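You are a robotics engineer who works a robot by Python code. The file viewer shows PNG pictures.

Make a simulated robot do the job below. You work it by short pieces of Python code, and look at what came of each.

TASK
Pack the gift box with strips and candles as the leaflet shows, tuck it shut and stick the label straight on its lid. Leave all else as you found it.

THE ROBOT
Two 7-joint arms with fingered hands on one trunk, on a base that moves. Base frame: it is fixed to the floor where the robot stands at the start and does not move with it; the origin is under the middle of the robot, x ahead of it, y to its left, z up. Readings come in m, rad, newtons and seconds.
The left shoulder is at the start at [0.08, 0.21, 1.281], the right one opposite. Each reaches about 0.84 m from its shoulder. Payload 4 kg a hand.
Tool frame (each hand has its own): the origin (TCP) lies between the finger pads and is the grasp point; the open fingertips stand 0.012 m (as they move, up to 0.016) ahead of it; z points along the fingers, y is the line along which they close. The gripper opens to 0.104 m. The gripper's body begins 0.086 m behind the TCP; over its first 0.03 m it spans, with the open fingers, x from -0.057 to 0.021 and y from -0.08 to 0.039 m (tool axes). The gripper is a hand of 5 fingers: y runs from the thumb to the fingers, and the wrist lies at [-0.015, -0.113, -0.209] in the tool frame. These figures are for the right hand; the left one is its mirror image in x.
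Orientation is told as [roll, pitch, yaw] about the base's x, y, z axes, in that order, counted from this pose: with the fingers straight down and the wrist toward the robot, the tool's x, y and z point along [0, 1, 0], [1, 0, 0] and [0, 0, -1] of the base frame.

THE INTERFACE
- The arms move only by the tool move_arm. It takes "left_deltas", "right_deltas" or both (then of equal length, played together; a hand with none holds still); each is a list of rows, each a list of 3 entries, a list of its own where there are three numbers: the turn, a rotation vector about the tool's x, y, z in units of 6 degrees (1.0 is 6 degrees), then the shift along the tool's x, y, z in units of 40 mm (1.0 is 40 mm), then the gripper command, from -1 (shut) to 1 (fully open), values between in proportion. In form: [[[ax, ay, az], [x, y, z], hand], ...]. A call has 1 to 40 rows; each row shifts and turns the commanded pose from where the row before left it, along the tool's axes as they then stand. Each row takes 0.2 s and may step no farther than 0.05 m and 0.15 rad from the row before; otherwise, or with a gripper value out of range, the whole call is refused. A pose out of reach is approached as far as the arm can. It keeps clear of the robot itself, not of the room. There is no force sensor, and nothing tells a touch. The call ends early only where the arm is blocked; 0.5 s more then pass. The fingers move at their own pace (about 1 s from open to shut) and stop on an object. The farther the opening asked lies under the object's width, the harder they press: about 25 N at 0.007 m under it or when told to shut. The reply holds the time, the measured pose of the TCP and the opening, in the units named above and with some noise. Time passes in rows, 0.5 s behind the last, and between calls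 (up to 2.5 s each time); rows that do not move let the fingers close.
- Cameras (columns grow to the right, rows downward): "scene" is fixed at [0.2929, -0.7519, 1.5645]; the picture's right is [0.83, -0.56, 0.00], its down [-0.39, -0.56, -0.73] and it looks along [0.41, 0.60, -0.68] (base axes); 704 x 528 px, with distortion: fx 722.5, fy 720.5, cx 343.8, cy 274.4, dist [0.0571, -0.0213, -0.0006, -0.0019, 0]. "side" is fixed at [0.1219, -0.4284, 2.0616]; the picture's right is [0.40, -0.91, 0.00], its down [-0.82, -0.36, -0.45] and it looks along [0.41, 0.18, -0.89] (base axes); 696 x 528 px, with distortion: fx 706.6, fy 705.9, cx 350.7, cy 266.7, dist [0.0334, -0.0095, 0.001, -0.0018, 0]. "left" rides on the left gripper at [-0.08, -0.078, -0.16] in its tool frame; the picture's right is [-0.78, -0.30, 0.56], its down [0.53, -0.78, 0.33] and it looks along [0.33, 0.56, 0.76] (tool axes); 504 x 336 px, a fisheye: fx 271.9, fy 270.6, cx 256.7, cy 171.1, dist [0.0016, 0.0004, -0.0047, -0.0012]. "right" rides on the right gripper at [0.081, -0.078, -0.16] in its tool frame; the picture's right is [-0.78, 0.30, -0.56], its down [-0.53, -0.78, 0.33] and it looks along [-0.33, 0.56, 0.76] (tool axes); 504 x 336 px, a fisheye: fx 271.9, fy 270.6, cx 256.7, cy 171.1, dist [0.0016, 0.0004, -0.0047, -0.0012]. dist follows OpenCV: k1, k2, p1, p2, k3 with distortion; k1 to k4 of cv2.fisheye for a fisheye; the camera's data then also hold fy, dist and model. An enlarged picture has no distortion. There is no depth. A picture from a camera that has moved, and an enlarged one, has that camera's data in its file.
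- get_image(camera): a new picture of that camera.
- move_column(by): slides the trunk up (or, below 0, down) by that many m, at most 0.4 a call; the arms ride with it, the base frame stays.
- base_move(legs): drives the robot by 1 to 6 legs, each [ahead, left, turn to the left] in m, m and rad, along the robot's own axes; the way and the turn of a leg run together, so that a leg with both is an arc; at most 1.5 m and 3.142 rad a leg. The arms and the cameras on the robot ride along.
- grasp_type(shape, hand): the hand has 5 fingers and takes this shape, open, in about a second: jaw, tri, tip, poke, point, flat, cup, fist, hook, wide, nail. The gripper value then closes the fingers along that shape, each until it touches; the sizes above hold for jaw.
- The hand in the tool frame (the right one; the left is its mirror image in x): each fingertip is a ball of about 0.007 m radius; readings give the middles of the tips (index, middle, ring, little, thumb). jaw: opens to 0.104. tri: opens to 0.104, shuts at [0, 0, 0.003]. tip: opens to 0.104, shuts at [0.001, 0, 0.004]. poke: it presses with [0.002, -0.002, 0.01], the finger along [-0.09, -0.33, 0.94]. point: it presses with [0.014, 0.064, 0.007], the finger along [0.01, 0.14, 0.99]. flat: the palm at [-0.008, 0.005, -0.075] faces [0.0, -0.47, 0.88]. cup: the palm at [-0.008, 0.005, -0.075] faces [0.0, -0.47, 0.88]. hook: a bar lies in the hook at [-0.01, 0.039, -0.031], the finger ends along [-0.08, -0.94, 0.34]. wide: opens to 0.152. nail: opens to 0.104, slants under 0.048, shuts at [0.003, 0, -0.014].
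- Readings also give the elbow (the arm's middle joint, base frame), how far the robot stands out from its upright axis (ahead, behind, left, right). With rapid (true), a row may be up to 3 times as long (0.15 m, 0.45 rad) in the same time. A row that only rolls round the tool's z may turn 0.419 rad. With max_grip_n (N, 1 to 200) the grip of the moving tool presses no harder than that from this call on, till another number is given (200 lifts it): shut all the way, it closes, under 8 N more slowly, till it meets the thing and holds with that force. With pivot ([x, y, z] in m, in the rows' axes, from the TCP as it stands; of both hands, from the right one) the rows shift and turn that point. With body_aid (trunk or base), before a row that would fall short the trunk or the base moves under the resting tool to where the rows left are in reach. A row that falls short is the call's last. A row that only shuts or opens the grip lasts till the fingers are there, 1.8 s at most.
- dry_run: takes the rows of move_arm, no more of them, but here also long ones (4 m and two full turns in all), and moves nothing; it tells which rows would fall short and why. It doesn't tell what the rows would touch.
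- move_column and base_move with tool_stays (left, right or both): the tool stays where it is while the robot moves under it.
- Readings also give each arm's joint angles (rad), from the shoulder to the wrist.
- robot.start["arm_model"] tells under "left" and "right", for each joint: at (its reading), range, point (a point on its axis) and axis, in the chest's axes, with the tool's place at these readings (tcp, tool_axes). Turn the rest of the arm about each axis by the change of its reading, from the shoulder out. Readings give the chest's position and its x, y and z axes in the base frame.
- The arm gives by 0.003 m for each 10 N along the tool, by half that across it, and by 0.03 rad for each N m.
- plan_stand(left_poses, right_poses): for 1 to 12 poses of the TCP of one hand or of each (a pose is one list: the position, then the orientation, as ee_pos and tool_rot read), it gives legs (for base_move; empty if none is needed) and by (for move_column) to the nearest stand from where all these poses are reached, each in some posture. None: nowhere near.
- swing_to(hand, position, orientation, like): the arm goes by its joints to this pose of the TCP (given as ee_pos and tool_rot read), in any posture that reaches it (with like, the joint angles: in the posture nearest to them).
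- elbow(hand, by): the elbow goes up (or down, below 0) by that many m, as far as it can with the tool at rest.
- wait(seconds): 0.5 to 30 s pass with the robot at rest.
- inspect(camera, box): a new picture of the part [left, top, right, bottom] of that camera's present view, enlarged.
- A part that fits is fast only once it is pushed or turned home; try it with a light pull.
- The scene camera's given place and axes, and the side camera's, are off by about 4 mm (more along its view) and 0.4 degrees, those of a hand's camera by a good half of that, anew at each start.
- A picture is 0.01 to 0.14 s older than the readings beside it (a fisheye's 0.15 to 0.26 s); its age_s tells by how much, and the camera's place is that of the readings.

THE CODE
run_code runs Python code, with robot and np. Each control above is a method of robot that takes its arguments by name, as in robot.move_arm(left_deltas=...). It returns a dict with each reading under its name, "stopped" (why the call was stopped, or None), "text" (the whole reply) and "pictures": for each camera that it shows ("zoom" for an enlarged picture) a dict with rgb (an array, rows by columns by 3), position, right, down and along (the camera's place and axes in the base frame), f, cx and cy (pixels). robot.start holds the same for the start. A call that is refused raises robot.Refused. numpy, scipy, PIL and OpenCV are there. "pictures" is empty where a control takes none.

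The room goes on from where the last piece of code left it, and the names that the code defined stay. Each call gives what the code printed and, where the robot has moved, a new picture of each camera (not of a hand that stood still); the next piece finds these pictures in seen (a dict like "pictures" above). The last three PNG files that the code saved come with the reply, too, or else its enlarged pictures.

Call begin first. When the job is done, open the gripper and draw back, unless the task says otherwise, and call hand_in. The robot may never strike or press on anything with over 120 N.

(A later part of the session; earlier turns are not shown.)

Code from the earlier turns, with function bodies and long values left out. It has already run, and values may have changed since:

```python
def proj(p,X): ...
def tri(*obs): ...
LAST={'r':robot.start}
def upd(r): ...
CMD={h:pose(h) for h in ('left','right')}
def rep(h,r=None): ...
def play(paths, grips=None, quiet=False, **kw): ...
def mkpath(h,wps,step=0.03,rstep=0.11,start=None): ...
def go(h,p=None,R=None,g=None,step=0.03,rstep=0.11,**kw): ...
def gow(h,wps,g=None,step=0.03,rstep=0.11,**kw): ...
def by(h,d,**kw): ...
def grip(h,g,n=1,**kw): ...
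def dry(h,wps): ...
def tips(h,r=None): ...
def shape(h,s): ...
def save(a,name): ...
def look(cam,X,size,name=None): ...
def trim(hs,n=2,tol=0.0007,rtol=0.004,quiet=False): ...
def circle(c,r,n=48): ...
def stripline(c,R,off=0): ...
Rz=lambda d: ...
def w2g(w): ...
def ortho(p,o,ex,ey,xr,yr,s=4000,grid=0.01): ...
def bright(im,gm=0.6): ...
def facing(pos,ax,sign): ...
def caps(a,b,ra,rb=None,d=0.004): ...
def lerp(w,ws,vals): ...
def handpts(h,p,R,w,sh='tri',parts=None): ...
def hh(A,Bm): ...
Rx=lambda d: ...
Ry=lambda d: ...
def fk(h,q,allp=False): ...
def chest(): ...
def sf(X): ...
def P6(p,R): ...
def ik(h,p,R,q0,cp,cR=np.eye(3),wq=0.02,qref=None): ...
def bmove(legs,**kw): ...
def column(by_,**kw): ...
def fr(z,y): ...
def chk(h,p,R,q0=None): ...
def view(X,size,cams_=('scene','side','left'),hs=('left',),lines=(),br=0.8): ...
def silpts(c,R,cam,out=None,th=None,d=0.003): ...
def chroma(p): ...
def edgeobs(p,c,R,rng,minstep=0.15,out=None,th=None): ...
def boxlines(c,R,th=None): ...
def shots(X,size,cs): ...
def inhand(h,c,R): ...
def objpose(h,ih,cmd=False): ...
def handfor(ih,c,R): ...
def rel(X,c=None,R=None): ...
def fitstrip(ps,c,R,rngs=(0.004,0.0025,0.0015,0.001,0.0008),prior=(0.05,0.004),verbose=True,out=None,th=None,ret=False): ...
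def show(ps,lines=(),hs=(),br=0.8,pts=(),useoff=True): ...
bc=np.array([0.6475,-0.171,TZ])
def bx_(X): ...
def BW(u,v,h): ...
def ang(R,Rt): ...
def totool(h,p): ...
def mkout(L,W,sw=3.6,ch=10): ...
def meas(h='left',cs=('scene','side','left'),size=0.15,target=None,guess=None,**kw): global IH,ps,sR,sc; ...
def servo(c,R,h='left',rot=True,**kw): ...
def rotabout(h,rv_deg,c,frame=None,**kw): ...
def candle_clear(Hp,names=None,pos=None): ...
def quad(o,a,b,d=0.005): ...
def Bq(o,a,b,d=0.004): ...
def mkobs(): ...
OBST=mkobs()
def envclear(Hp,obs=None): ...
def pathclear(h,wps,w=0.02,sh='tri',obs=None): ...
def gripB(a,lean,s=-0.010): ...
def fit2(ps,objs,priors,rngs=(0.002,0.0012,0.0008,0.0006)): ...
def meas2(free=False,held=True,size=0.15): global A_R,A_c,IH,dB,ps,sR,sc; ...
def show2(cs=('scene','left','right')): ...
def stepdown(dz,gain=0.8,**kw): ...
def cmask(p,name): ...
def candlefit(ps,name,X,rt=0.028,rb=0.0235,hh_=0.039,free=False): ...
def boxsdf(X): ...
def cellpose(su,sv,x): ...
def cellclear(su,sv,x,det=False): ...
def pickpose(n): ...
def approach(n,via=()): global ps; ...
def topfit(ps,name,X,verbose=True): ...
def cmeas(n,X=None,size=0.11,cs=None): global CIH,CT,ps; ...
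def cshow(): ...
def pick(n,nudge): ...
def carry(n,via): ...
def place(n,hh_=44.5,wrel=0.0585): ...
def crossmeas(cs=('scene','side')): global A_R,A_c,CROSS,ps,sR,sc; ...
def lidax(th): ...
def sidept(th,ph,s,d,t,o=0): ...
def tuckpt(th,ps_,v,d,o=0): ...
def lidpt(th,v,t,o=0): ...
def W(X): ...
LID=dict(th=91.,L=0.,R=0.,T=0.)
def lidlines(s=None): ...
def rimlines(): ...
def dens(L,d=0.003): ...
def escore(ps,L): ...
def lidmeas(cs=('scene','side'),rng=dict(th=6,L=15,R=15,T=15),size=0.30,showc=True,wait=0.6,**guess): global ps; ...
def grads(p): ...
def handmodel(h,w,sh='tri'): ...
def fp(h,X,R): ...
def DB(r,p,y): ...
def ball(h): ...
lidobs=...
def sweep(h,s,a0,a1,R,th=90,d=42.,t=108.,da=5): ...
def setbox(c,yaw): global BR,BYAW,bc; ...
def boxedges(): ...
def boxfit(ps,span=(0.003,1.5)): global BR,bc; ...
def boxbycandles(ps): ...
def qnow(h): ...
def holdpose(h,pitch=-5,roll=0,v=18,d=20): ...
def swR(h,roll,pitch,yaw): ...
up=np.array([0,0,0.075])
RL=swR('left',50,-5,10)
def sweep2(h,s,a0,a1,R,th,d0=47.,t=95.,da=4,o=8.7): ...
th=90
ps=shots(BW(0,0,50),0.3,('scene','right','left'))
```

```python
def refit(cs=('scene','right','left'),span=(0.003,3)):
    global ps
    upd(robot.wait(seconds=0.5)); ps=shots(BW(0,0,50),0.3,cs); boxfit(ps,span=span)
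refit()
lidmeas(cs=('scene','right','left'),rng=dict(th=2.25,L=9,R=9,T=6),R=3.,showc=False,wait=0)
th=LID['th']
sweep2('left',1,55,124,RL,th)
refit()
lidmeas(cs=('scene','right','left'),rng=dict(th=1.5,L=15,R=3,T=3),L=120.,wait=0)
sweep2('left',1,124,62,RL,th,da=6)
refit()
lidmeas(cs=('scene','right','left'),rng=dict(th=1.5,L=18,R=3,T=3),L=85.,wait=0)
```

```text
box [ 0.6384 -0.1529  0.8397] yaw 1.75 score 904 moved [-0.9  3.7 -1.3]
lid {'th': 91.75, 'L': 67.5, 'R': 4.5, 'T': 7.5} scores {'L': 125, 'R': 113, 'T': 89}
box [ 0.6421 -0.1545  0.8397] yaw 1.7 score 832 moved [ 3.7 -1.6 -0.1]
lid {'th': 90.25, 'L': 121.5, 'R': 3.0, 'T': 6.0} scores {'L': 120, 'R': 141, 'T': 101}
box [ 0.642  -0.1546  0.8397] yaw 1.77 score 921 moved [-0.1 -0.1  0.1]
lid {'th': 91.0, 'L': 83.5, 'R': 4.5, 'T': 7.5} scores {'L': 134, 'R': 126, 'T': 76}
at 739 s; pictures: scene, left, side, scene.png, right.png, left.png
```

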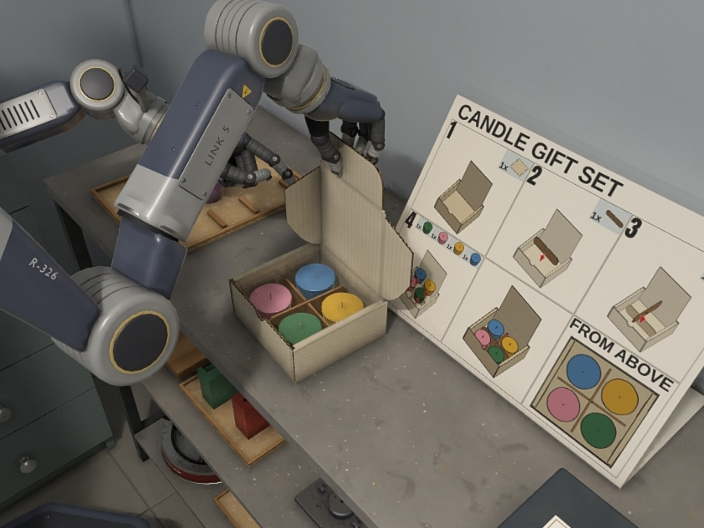

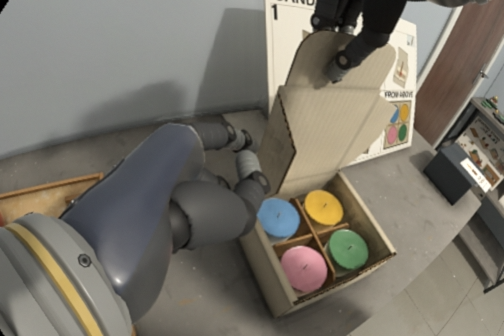

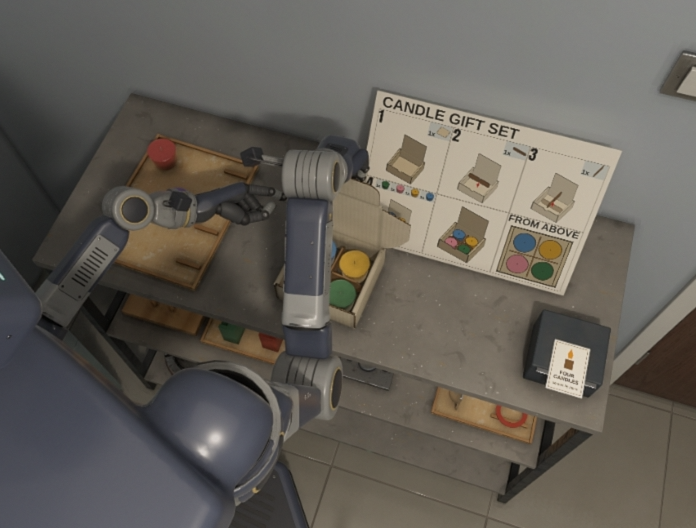

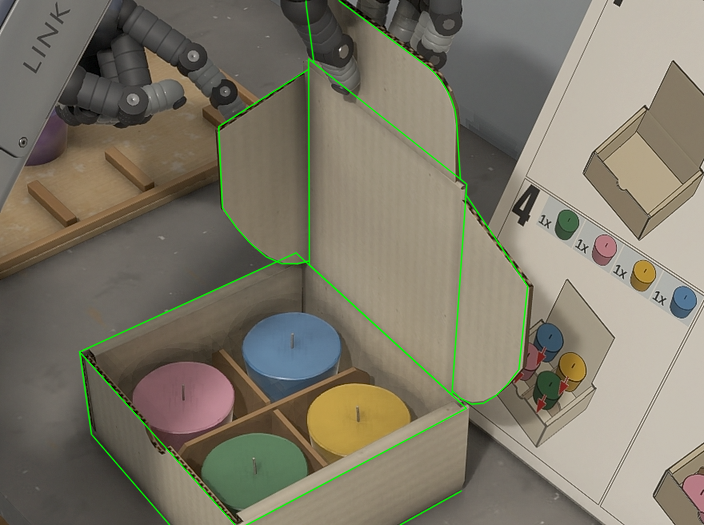

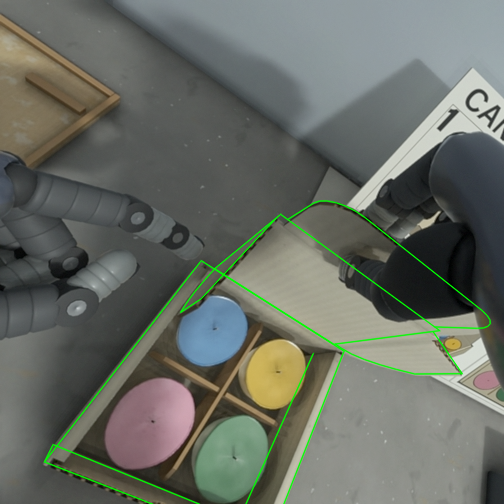

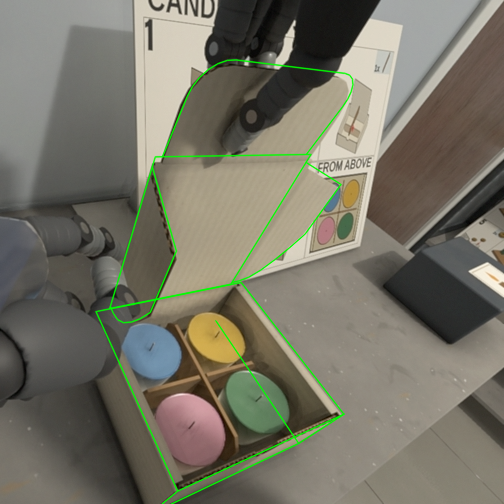

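```python
th=90.5
sweep2('left',1,62,129,RL,th)
lidmeas(cs=('scene','right','left'),rng=dict(th=1.5,L=12,R=3,T=3),L=126.,showc=False)
sweep2('left',1,129,66,RL,th,da=6)
gow('left',[fp('left',(30,150,190),RL)],step=0.02)
refit()
lidmeas(cs=('scene','right','left'),rng=dict(th=1.5,L=9,R=3,T=3),L=87.,wait=0)
```

```text
lid {'th': 89.5, 'L': 130.5, 'R': 6.0, 'T': 4.5} scores {'L': 122, 'R': 126, 'T': 93}
left pos [0.6076 0.0096 1.0146] rpy [-49.8  -3.   -3.3] w 0.0958 err mm [ 1.3  1.4 -1.5] deg [0.3 0.2 0. ] q [-0.18  0.04  0.21  1.81  0.81 -1.14  0.13]
box [ 0.6452 -0.1536  0.8397] yaw 1.91 score 882 moved [3.2 1.  0.1]
lid {'th': 88.0, 'L': 94.5, 'R': 3.0, 'T': 3.0} scores {'L': 150, 'R': 123, 'T': 95}
at 748 s; pictures: scene, left, side, scene.png, right.png, left.png
```

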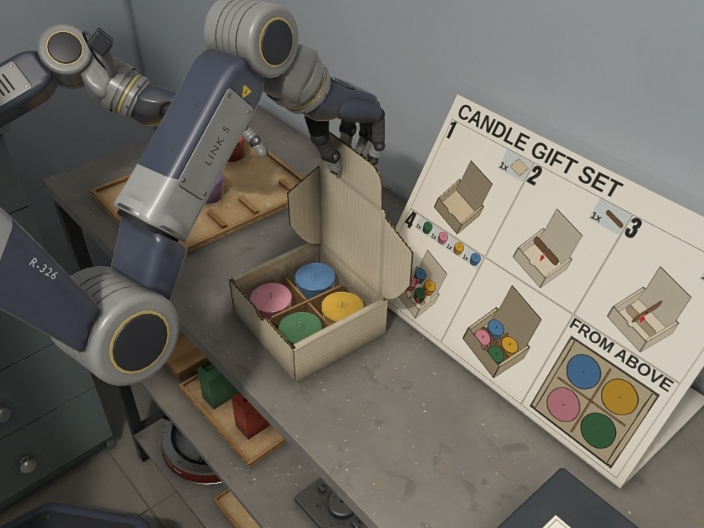

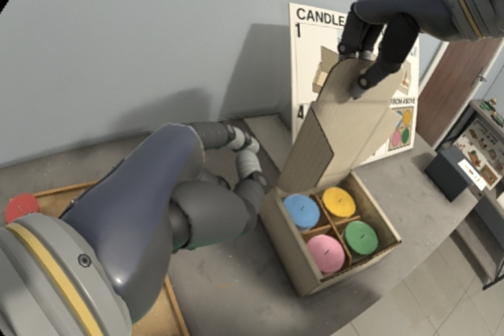

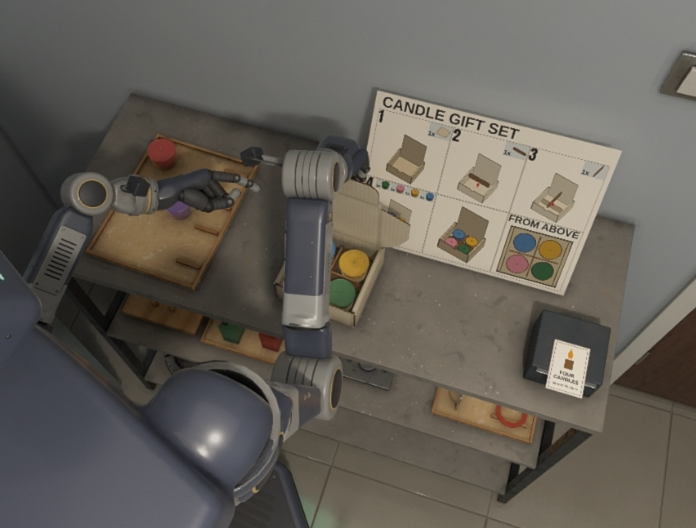

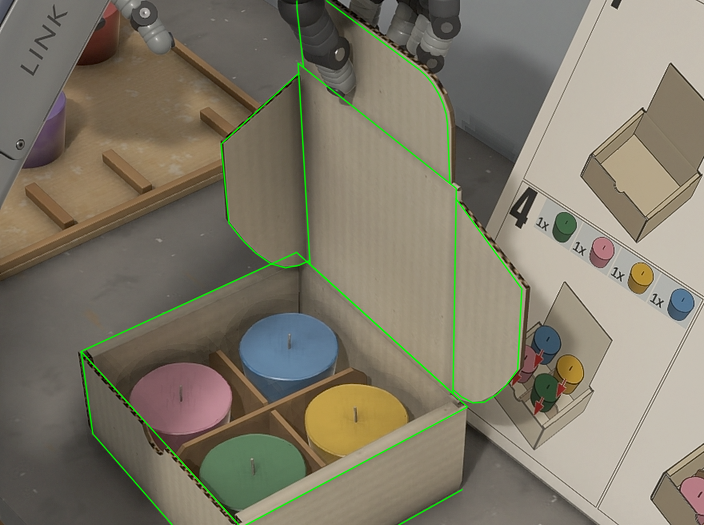

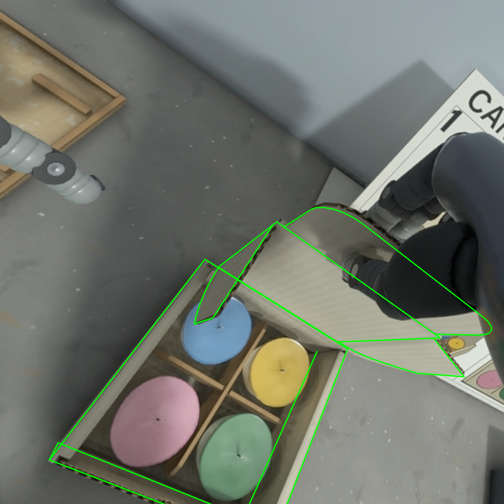

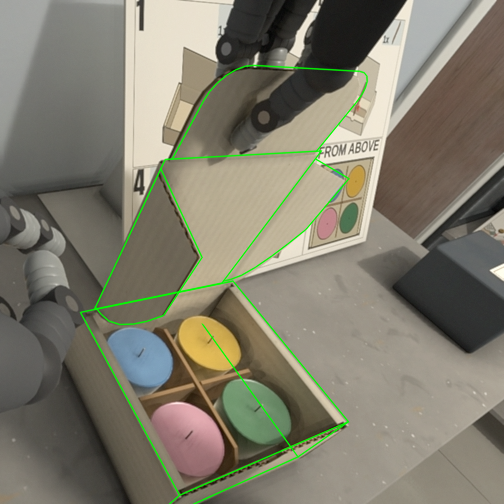

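```python
X=W(sidept(LID['th'],90,1,25,100))
pr=look('right',X,0.16,'r.png'); pl=look('left',X,0.16,'l.png'); psn=look('scene',X,0.2,'s.png')
for p in (pr,pl,psn):
    pts=[W(sidept(LID['th'],LID['L'],1,d,t)) for d,t in((0,135),(54,116),(54,62),(0,3))]
    print(p['cam'],np.round(proj(p,np.array(pts)),0).tolist())
    save(bright(p['rgb'],0.7),p['cam']+'.png')
```

```text
right [[379.0, 137.0], [290.0, 275.0], [263.0, 283.0], [300.0, 199.0]]
left [[233.0, 140.0], [305.0, 294.0], [238.0, 395.0], [119.0, 380.0]]
scene [[416.0, 129.0], [269.0, 263.0], [283.0, 413.0], [437.0, 484.0]]
at 748 s; pictures: right.png, left.png, scene.png
```

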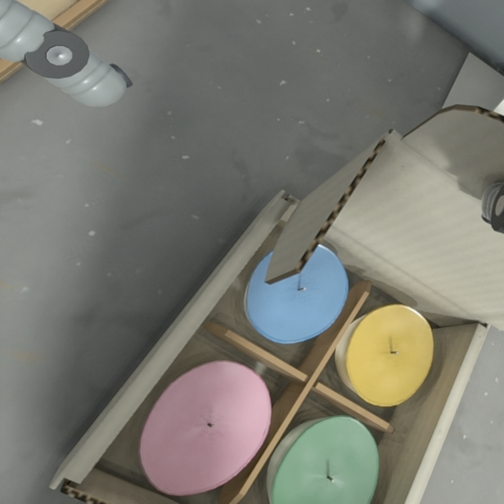

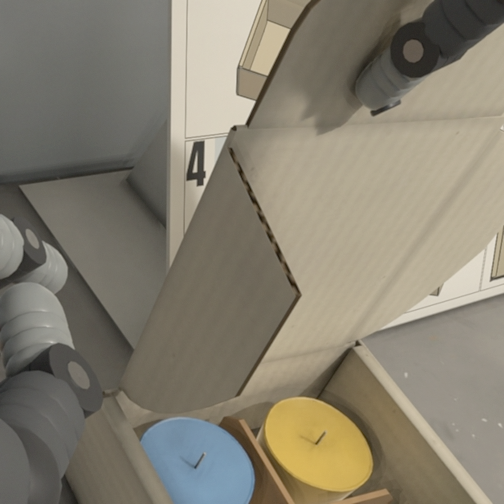

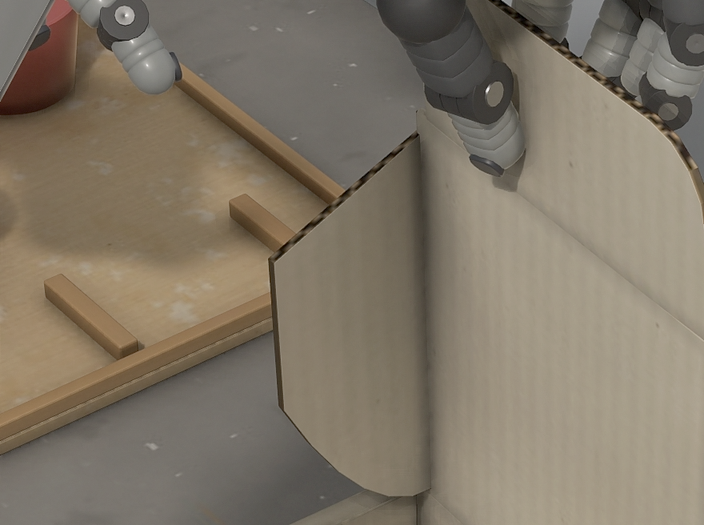

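```python
A=tri((pr,384,139),(pl,232,149),(psn,417,133)); Bt=tri((pr,298,270),(pl,298,293),(psn,272,260)); C=tri((pr,269,281),(pl,239,396),(psn,281,408))
def f_(x): return x[0] if isinstance(x,tuple) else x
A,Bt,C=[bx_(f_(x)) for x in (A,Bt,C)]
print(A,Bt,C, 'phi',90+np.rad2deg(np.arctan2(A[1]-Bt[1],A[0]-Bt[0])))
```

```text
[ 67.6  65.8 197.6] [ 16.1  62.7 178.1] [ 16.2  62.5 125.8] phi 93.4447157199551
at 748 s; pictures: none, as the robot has not moved
```

```python
LID['L']=93.
grip('right',w2g(0.036),4)
by('right',[0,0,0.075],step=0.02)
RR=swR('right',50,-5,10)
wps=[(np.array([0.64,-0.30,1.14]),DB(15,-5,0)),fp('right',(30,-190,200),RR)]
print(pathclear('right',wps,0.04,'jaw',lidobs()))
r=dry('right',wps)
if 'every row' in r['text']:
    gow('right',wps); shape('right','point'); 
go('left',*fp('left',(20,190,240),swR('left',30,-5,5)))
shape('left','jaw'); grip('left',w2g(0.04),3)
refit(('scene','side','left','right'))
lidmeas(cs=('scene','side','left','right'),rng=dict(th=3,L=6,R=6,T=6),wait=0)
```

```text
right pos [ 0.7115 -0.1322  1.0681] rpy [-0.5 -3.   7.4] w 0.0357 err mm [-0.  -0.8  0.9] deg [-0.5 -0.  -0.1] q [-0.    0.61 -0.28  1.64  0.04 -1.54  0.18]
right pos [ 0.71   -0.1298  1.1437] rpy [-0.5 -3.   7.4] w 0.0357 err mm [-1.5  1.6  1.5] deg [-0.5 -0.1 -0.2] q [-0.02  0.8  -0.28  1.66  0.09 -1.74  0.2 ]
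(0.0305, 'T', 'index')
every row is in reach
right fingertips at the last pose, as now bent (base frame): [[0.643, -0.349, 1.032], [0.645, -0.36, 1.019], [0.649, -0.373, 1.008], [0.653, -0.392, 1.005], [0.593, -0.361, 1.025]]
right pos [ 0.6186 -0.3607  1.0268] rpy [50.1 -3.3  8.3] w 0.0357 err mm [-2.9 -1.1  0.7] deg [-0.  -0.1  0.2] q [ 0.59  0.56  0.32  1.23  0.94 -1.87 -0.46]
right point [[0.0134, 0.0633, -0.0008], [-0.0086, -0.0085, -0.0521], [-0.0244, -0.0105, -0.0579], [-0.035, -0.0103, -0.0621], [0.0192, 0.0325, -0.0263]] 0.0002
left pos [0.5994 0.0484 1.0698] rpy [-30.3  -4.1  -0.6] w 0.0958 err mm [ 2.1 -0.6  1.4] deg [-0.2  0.2  0. ] q [-0.2   0.18  0.17  2.07  0.38 -1.47  0.29]
left jaw [[-0.0062, 0.0592, 0.0033], [0.0114, 0.0496, 0.0039], [0.0273, 0.0526, 0.0026], [0.0438, 0.0488, -0.0148], [-0.0017, -0.0517, 0.0035]] 0.0925
left pos [0.6009 0.0482 1.0696] rpy [-30.3  -4.1  -0.7] w 0.0408 err mm [ 3.6 -0.8  1.2] deg [-0.2  0.2 -0.1] q [-0.2   0.18  0.17  2.07  0.38 -1.46  0.29]
box [ 0.6424 -0.1529  0.8397] yaw 1.82 score 1282 moved [-2.8  0.7 -0.1]
lid {'th': 89.5, 'L': 93.0, 'R': 1.5, 'T': 3.0} scores {'L': 188, 'R': 201, 'T': 224}
at 761 s; pictures: scene, right, left, side, side.png, left.png, right.png
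```

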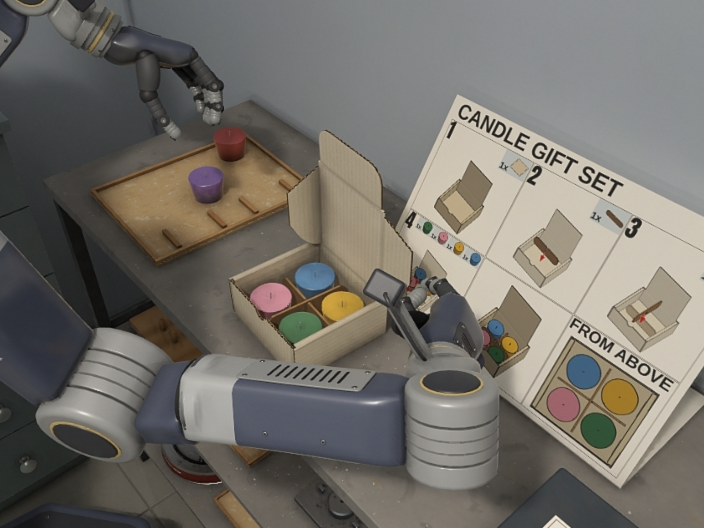

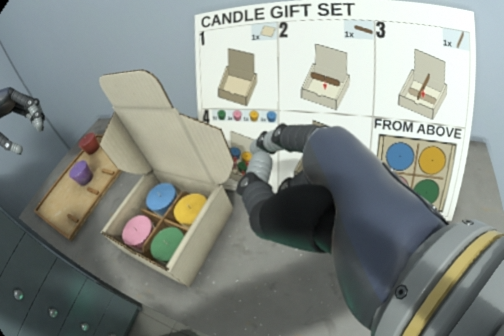

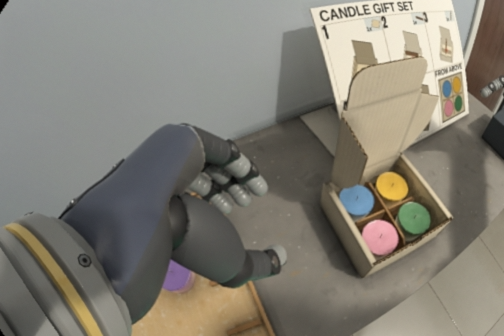

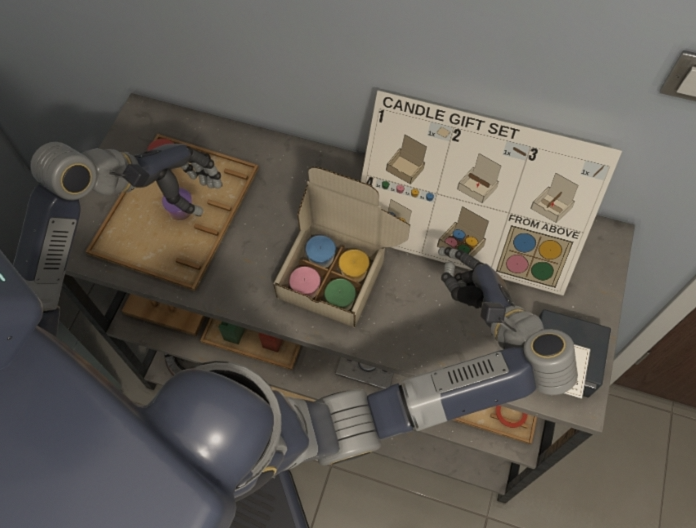

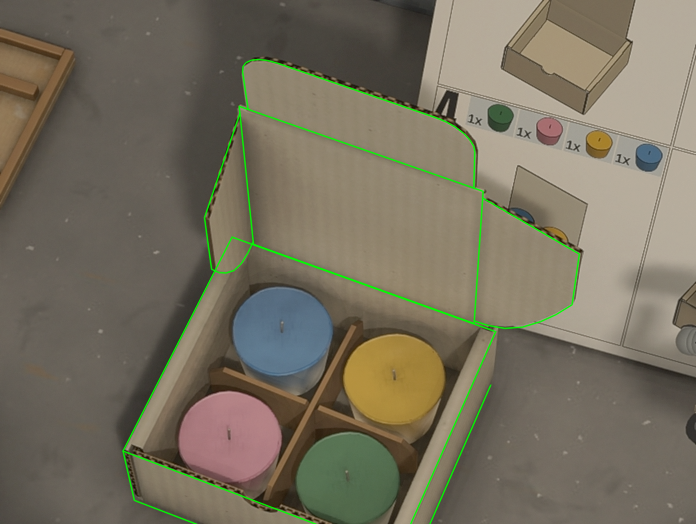

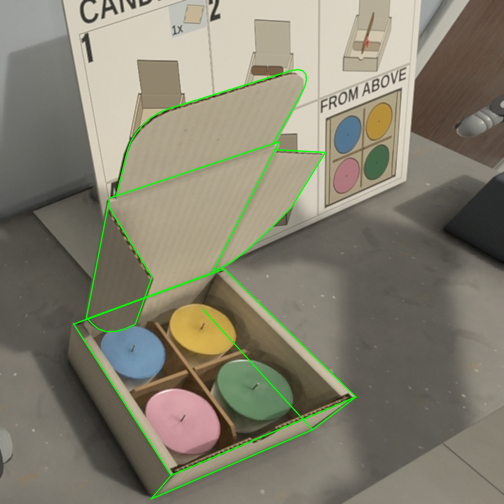

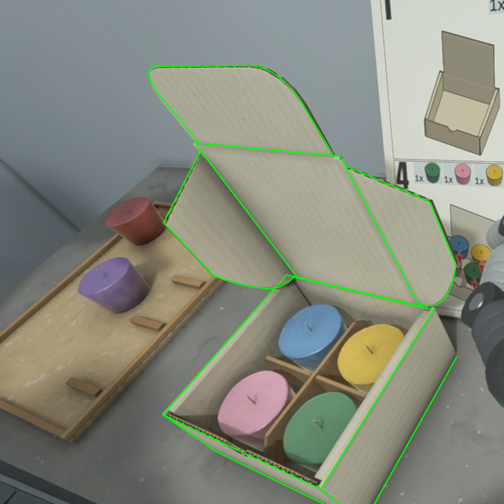

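```python
ph,Rh=holdpose('left',-3,v=20,d=18)
Rh=Rz(-2.5)@Rh
wps=[(ph+np.array([-0.02,0.10,0.09]),Rh),(ph+up,Rh)]
print(pathclear('left',wps+[(ph,Rh)],0.04,'jaw',lidobs()), hh(handpts('left',ph,Rh,0.04,'jaw'),handpts('right',*CMD['right'],0,'point')))
r=dry('left',wps+[(ph,Rh)])
if 'every row' in r['text']:
    gow('left',wps); go('left',ph,Rh,step=0.015); grip('left',w2g(0.016),3); trim('left')
    print(bx_(tips('left')), tuckpt(LID['th'],LID['T'],-20,18))
    ps=shots(BW(50,0,170),0.25,('scene','left','right')); show(ps,lidlines(),hs=('left',),useoff=False)
```

```text
(0.0185, 'T', 'thumb') (0.1588, 'thumb', 'index')
every row is in reach
left fingertips at the last pose, as now bent (base frame): [[0.742, -0.176, 1.065], [0.742, -0.159, 1.065], [0.743, -0.143, 1.068], [0.745, -0.128, 1.081], [0.687, -0.17, 1.063]]
left pos [ 0.7144 -0.17    1.1435] rpy [ 0.3 -2.8 -0.9] w 0.0408 err mm [1.9 0.7 1.3] deg [ 0.3  0.2 -0.2] q [-0.65  1.07 -0.17  1.08 -0.31 -1.61  0.65]
left pos [ 0.7138 -0.169   1.0679] rpy [ 0.3 -2.8 -1. ] w 0.0408 err mm [1.3 1.7 0.7] deg [ 0.3  0.2 -0.3] q [-0.64  0.93 -0.18  1.06 -0.33 -1.46  0.72]
left pos [ 0.7137 -0.1696  1.0679] rpy [ 0.3 -2.8 -0.9] w 0.0179 err mm [1.2 1.1 0.7] deg [ 0.3  0.2 -0.2] q [-0.65  0.93 -0.18  1.06 -0.33 -1.46  0.72]
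left pos [ 0.7128 -0.1721  1.0689] rpy [ 0.1 -3.1 -0.8] w 0.0179 err mm [ 0.3 -1.4  1.7] deg [ 0.1 -0.1 -0.1] q [-0.65  0.93 -0.18  1.06 -0.33 -1.46  0.73]
[[ 85.9 -27.8 226.1]
 [ 85.1  -9.2 225.9]
 [ 86.8   4.9 229.6]
 [ 88.7  21.  242.1]
 [ 54.1 -21.  225.6]] [ 69.6663 -20.     223.961 ]
at 769 s; pictures: scene, left, side, scene.png, left.png, right.png
```

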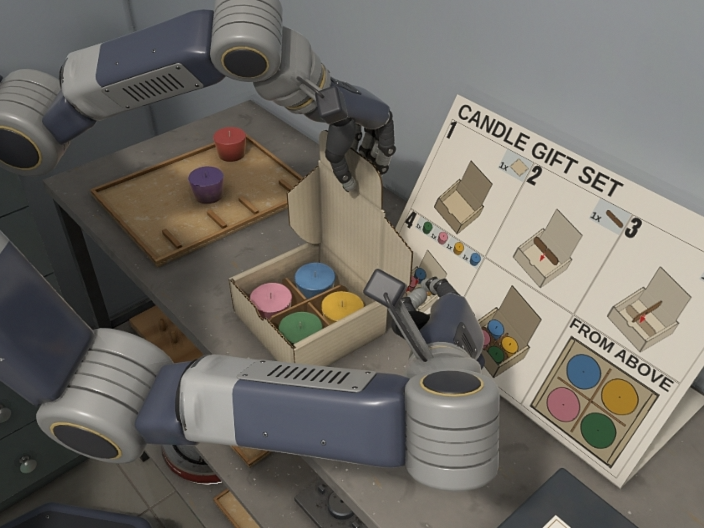

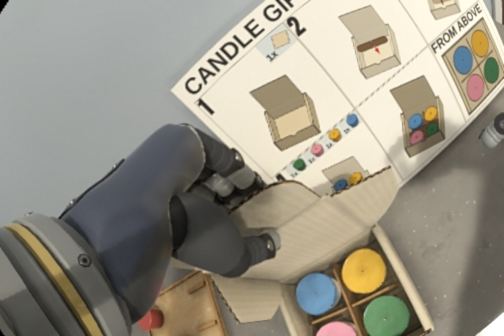

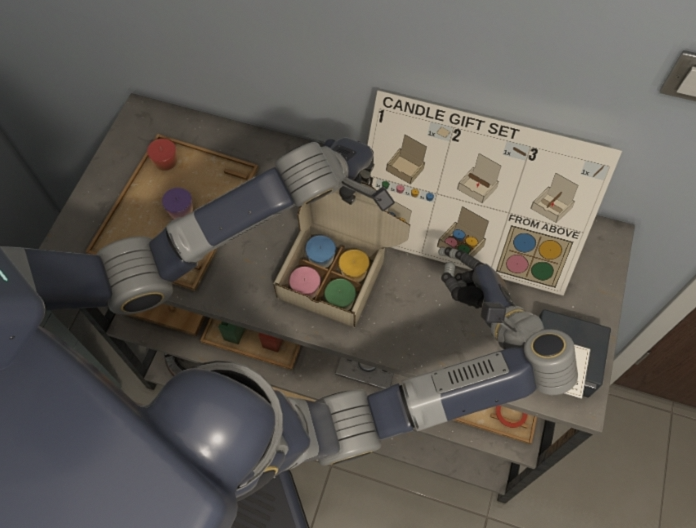

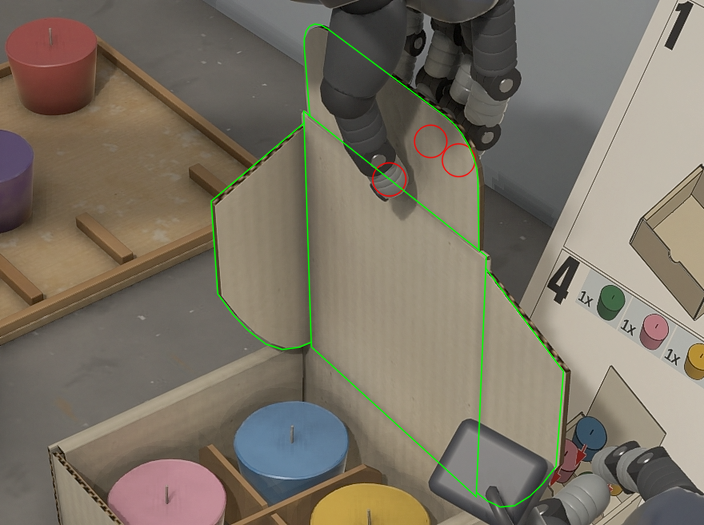

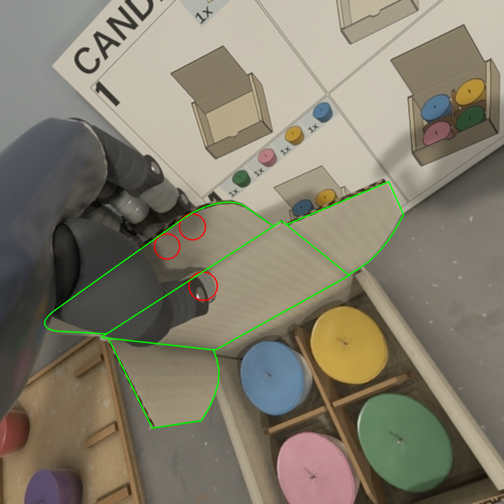

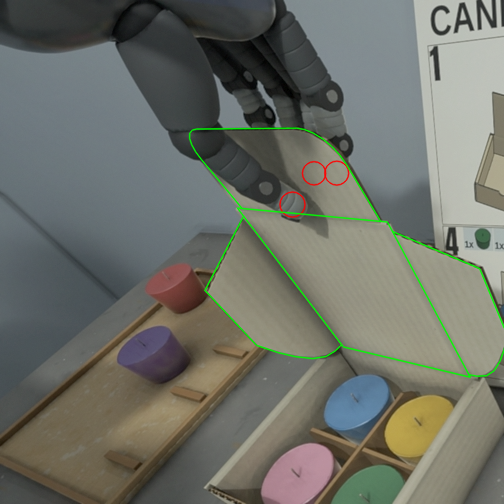

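```python
r=grip('left',-1,4,max_grip_n=20); print(r['left_fingertips'])
refit(('scene','side','left','right'),span=(0.006,4.5))
lidmeas(cs=('scene','side','left','right'),rng=dict(th=2.25,L=4.5,R=4.5,T=6),wait=0,showc=False)
RR=swR('right',50,-7,8); th=LID['th']
wps=[fp('right',sidept(th,0,-1,100.,130.,20),RR),fp('right',sidept(th,0,-1,75.,100.,19),RR),fp('right',sidept(th,0,-1,47.,95.,15),RR)]
print(pathclear('right',wps,0,'point',lidobs()), pathclear('right',wps,0,'point',{'leaf':OBST['leaflet']}), min(hh(handpts('right',p,R,0,'point'),handpts('left',*CMD['left'],0.003,'jaw')) for p,R in mkpath('right',wps)))
r=dry('right',wps+[fp('right',sidept(th,a,-1,40,95.,8.7),RR) for a in(30,60,90,125)])
if 'every row' in r['text']:
    gow('right',wps,step=0.015); trim('right'); print(ball('right'))
    ps=shots(BW(50,-60,130),0.25,('side','left','right')); show(ps,lidlines(),hs=('right',),useoff=False)
```

```text
left pos [ 0.7129 -0.172   1.0687] rpy [ 0.1 -3.  -1.1] w 0.0 err mm [ 0.4 -1.3  1.5] deg [ 0.1  0.  -0.4] q [-0.65  0.93 -0.18  1.06 -0.33 -1.46  0.72]
[[-0.0038, 0.0054, 0.0036], [0.0106, 0.0048, 0.0034], [0.028, 0.0037, 0.0004], [0.0428, 0.0031, -0.0119], [-0.0001, -0.0065, 0.0014]]
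box [ 0.6425 -0.1534  0.8397] yaw 2.94 score 1275 moved [ 0.  -0.5  1.1]
lid {'th': 89.5, 'L': 96.0, 'R': 1.5, 'T': 4.5} scores {'L': 174, 'R': 188, 'T': 141}
(0.0083, 'R', 'index') (0.0906, 'leaf', 'index') (0.0944, 'index', 'index')
every row is in reach
right fingertips at the last pose, as now bent (base frame): [[0.677, -0.202, 1.001], [0.612, -0.267, 1.015], [0.612, -0.282, 1.006], [0.612, -0.293, 1.0], [0.645, -0.224, 1.019]]
right pos [ 0.6707 -0.277   0.988 ] rpy [50.  -4.5  5.7] w 0.0002 err mm [-3.3  0.2  3.6] deg [-0.2 -0.1  0.1] q [ 0.37  0.45  0.3   1.23  0.96 -1.56 -0.42]
right pos [ 0.6757 -0.2763  0.9822] rpy [50.2 -4.3  5.7] w 0.0002 err mm [ 1.7  0.9 -2.2] deg [-0.   0.2  0.1] q [ 0.37  0.46  0.3   1.21  0.96 -1.55 -0.43]
[  88.1 -112.5  158.3]
at 778 s; pictures: scene, right, left, side, side.png, left.png, right.png
```

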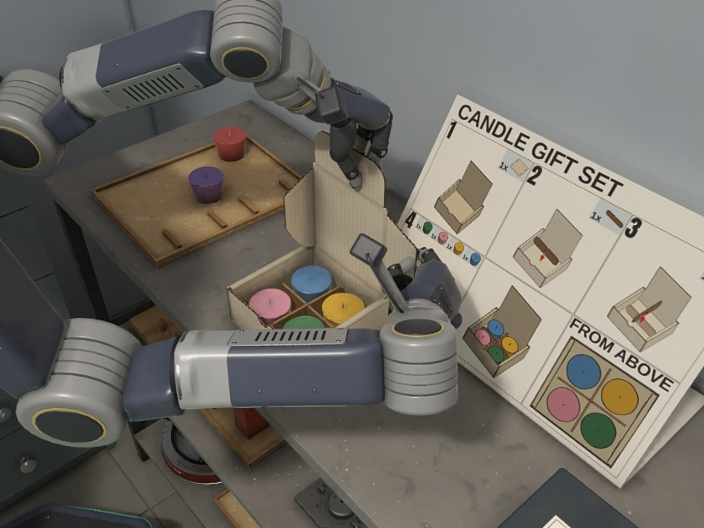

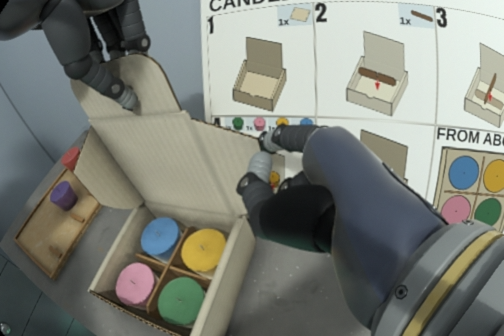

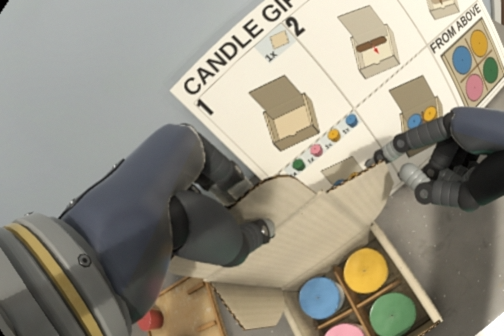

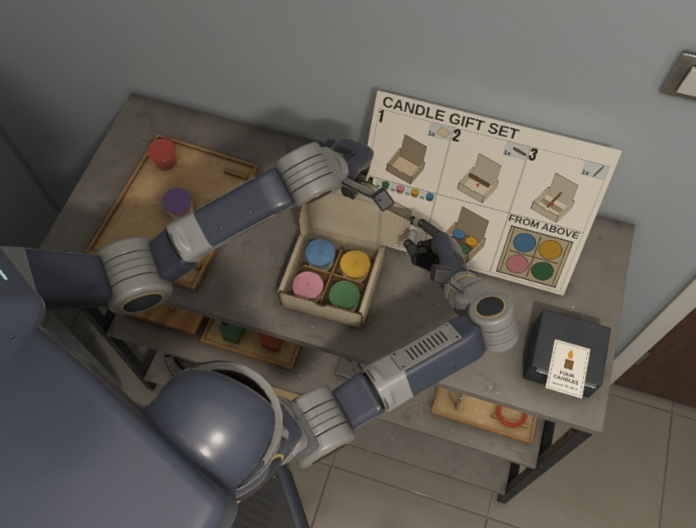

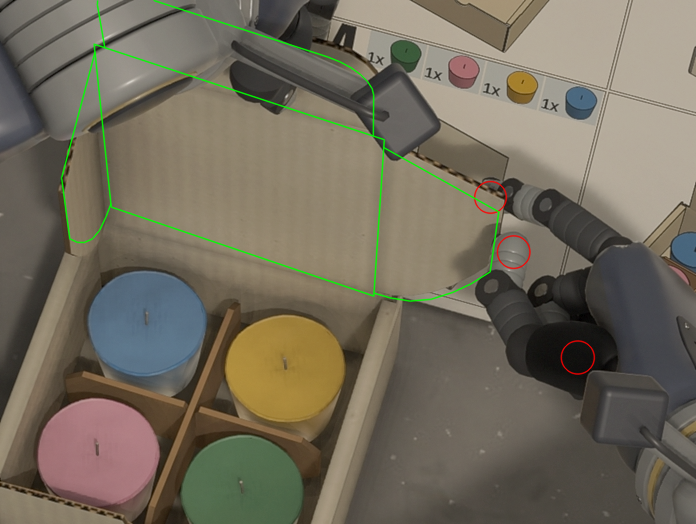

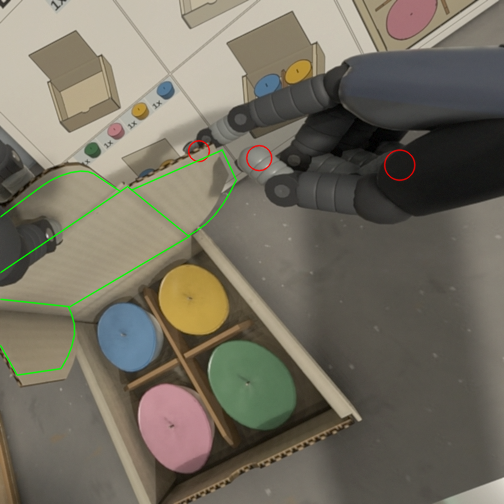

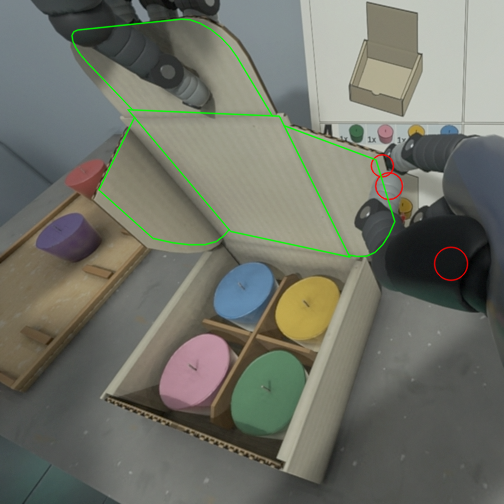

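```python
setbox(bc[:2]+np.array([0.0,-0.004]),BYAW+4)
refit(('side','left','right'),span=(0.006,3))
lidmeas(cs=('side','left','right'),rng=dict(th=3,L=6,R=6,T=7.5),wait=0,L=93.)
print(ball('right'), LAST['r']['left_fingertips'])
```

```text
box [ 0.6425 -0.1598  0.8397] yaw 7.09 score 974 moved [ 0.1 -2.4  0.1]
lid {'th': 88.0, 'L': 91.5, 'R': 3.0, 'T': -1.5} scores {'L': 135, 'R': 121, 'T': 90}
[  80.2 -112.   158.4] [[-0.0053, 0.0061, 0.0037], [0.0102, 0.0047, 0.0034], [0.0281, 0.0022, -0.0003], [0.0431, 0.0013, -0.0115], [-0.0013, -0.0079, 0.002]]
at 779 s; pictures: scene, side, side.png, left.png, right.png
```

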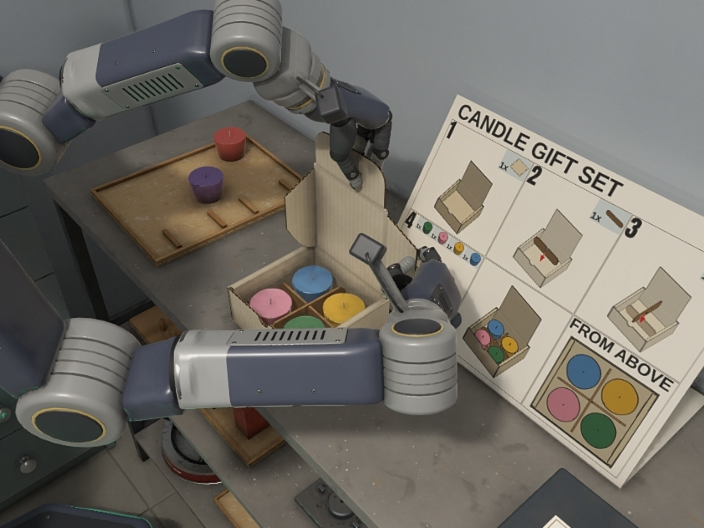

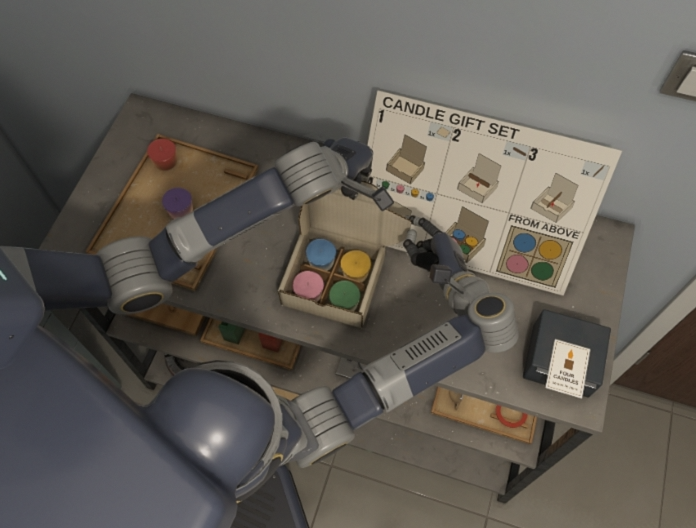

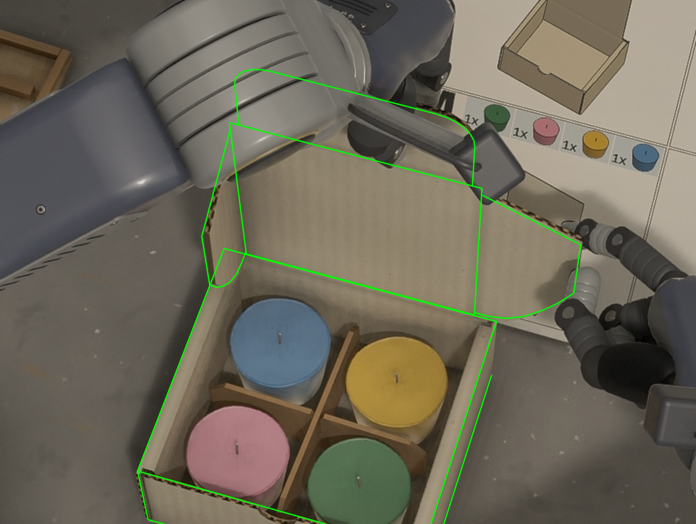

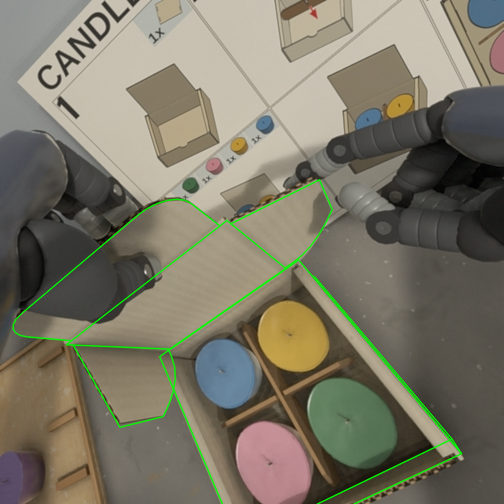

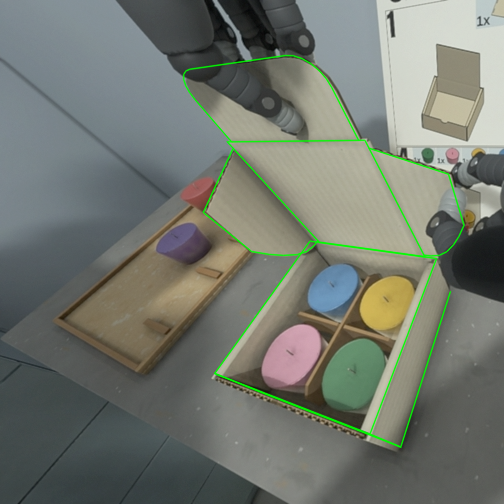

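```python
th=88.8
sweep2('right',-1,0,60,RR,th)
refit(('side','left','right'),span=(0.0045,3))
lidmeas(cs=('side','left','right'),rng=dict(th=3,L=3,R=15,T=6),wait=0,R=55.,showc=False)
print(ball('right'),sidept(th,60,-1,47-6.3,95,8.7))
th=LID['th']
sweep2('right',-1,60,120,RR,th)
refit(('side','left','right'),span=(0.0045,3))
lidmeas(cs=('side','left','right'),rng=dict(th=3,L=3,R=15,T=6),wait=0,R=118.)
print(ball('right'),sidept(th,120,-1,47-12.6,95,8.7))
```

```text
box [ 0.6374 -0.1547  0.8397] yaw 3.57 score 888 moved [-5.1  5.  -3.5]
lid {'th': 89.5, 'L': 94.5, 'R': 47.5, 'T': -3.0} scores {'L': 135, 'R': 112, 'T': 75}
[ 50.3 -98.5 157.5] [ 39.12   -94.8844 158.8321]
box [ 0.6329 -0.1542  0.8397] yaw 3.14 score 765 moved [-4.5  0.6 -0.4]
lid {'th': 92.5, 'L': 96.0, 'R': 122.5, 'T': 3.0} scores {'L': 122, 'R': 123, 'T': 83}
[ 41.7 -58.2 156. ] [ 37.031  -57.3344 159.1984]
at 787 s; pictures: scene, right, side, side.png, left.png, right.png
```

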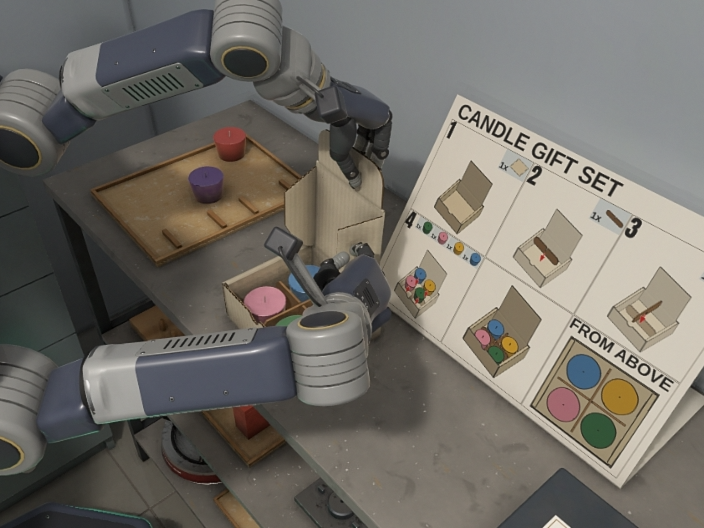

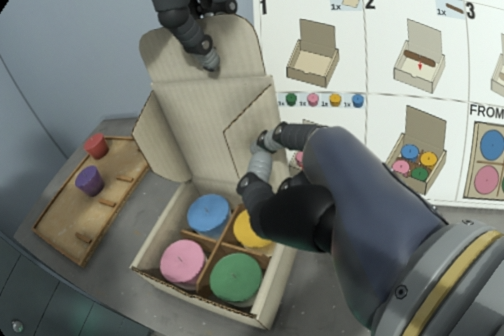

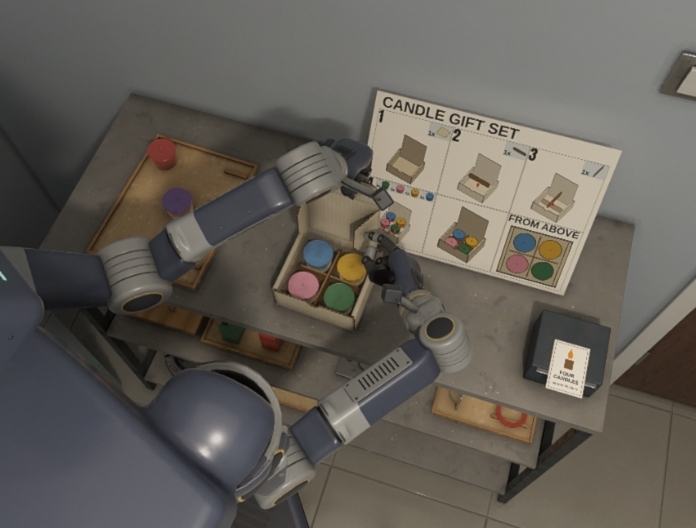

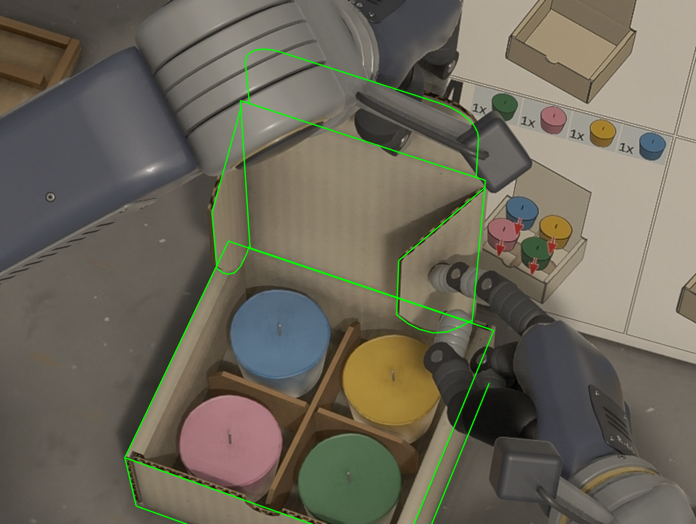

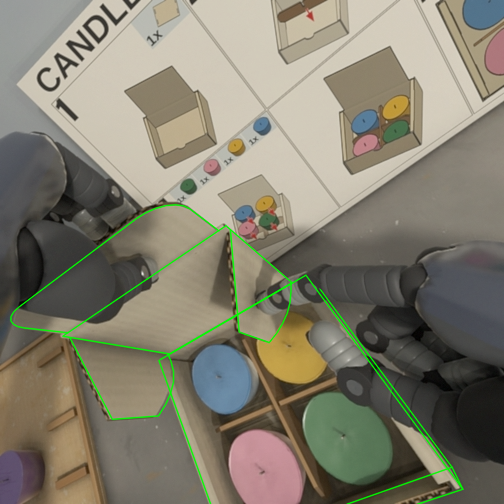

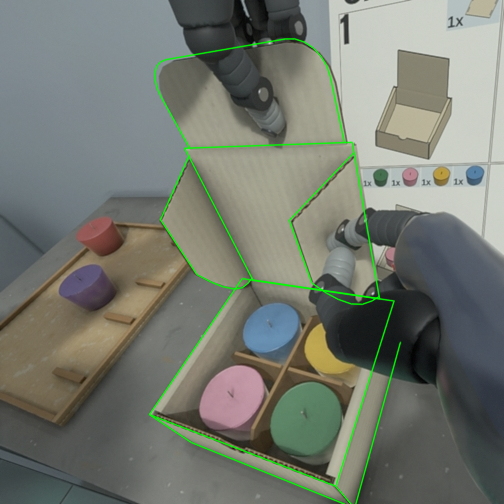

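```python
th=91.5
sweep2('right',-1,116,62,RR,th,da=6)
gow('right',[fp('right',(30,-135,175),RR)],step=0.02)
refit(('side','left','right'),span=(0.0045,3))
lidmeas(cs=('side','left','right'),rng=dict(th=3,L=6,R=15,T=6),wait=0,R=86.)
```

```text
right pos [ 0.6089 -0.2993  0.9984] rpy [50.1 -4.4  5.7] w 0.096 err mm [-1.   2.4 -1.3] deg [-0.1  0.1  0.2] q [ 0.45  0.34  0.34  1.42  0.99 -1.72 -0.42]
box [ 0.6365 -0.1558  0.8397] yaw 2.98 score 949 moved [ 3.6 -1.6 -0.2]
lid {'th': 90.25, 'L': 96.0, 'R': 80.0, 'T': 0.0} scores {'L': 127, 'R': 141, 'T': 85}
at 791 s; pictures: scene, right, side, side.png, left.png, right.png
```

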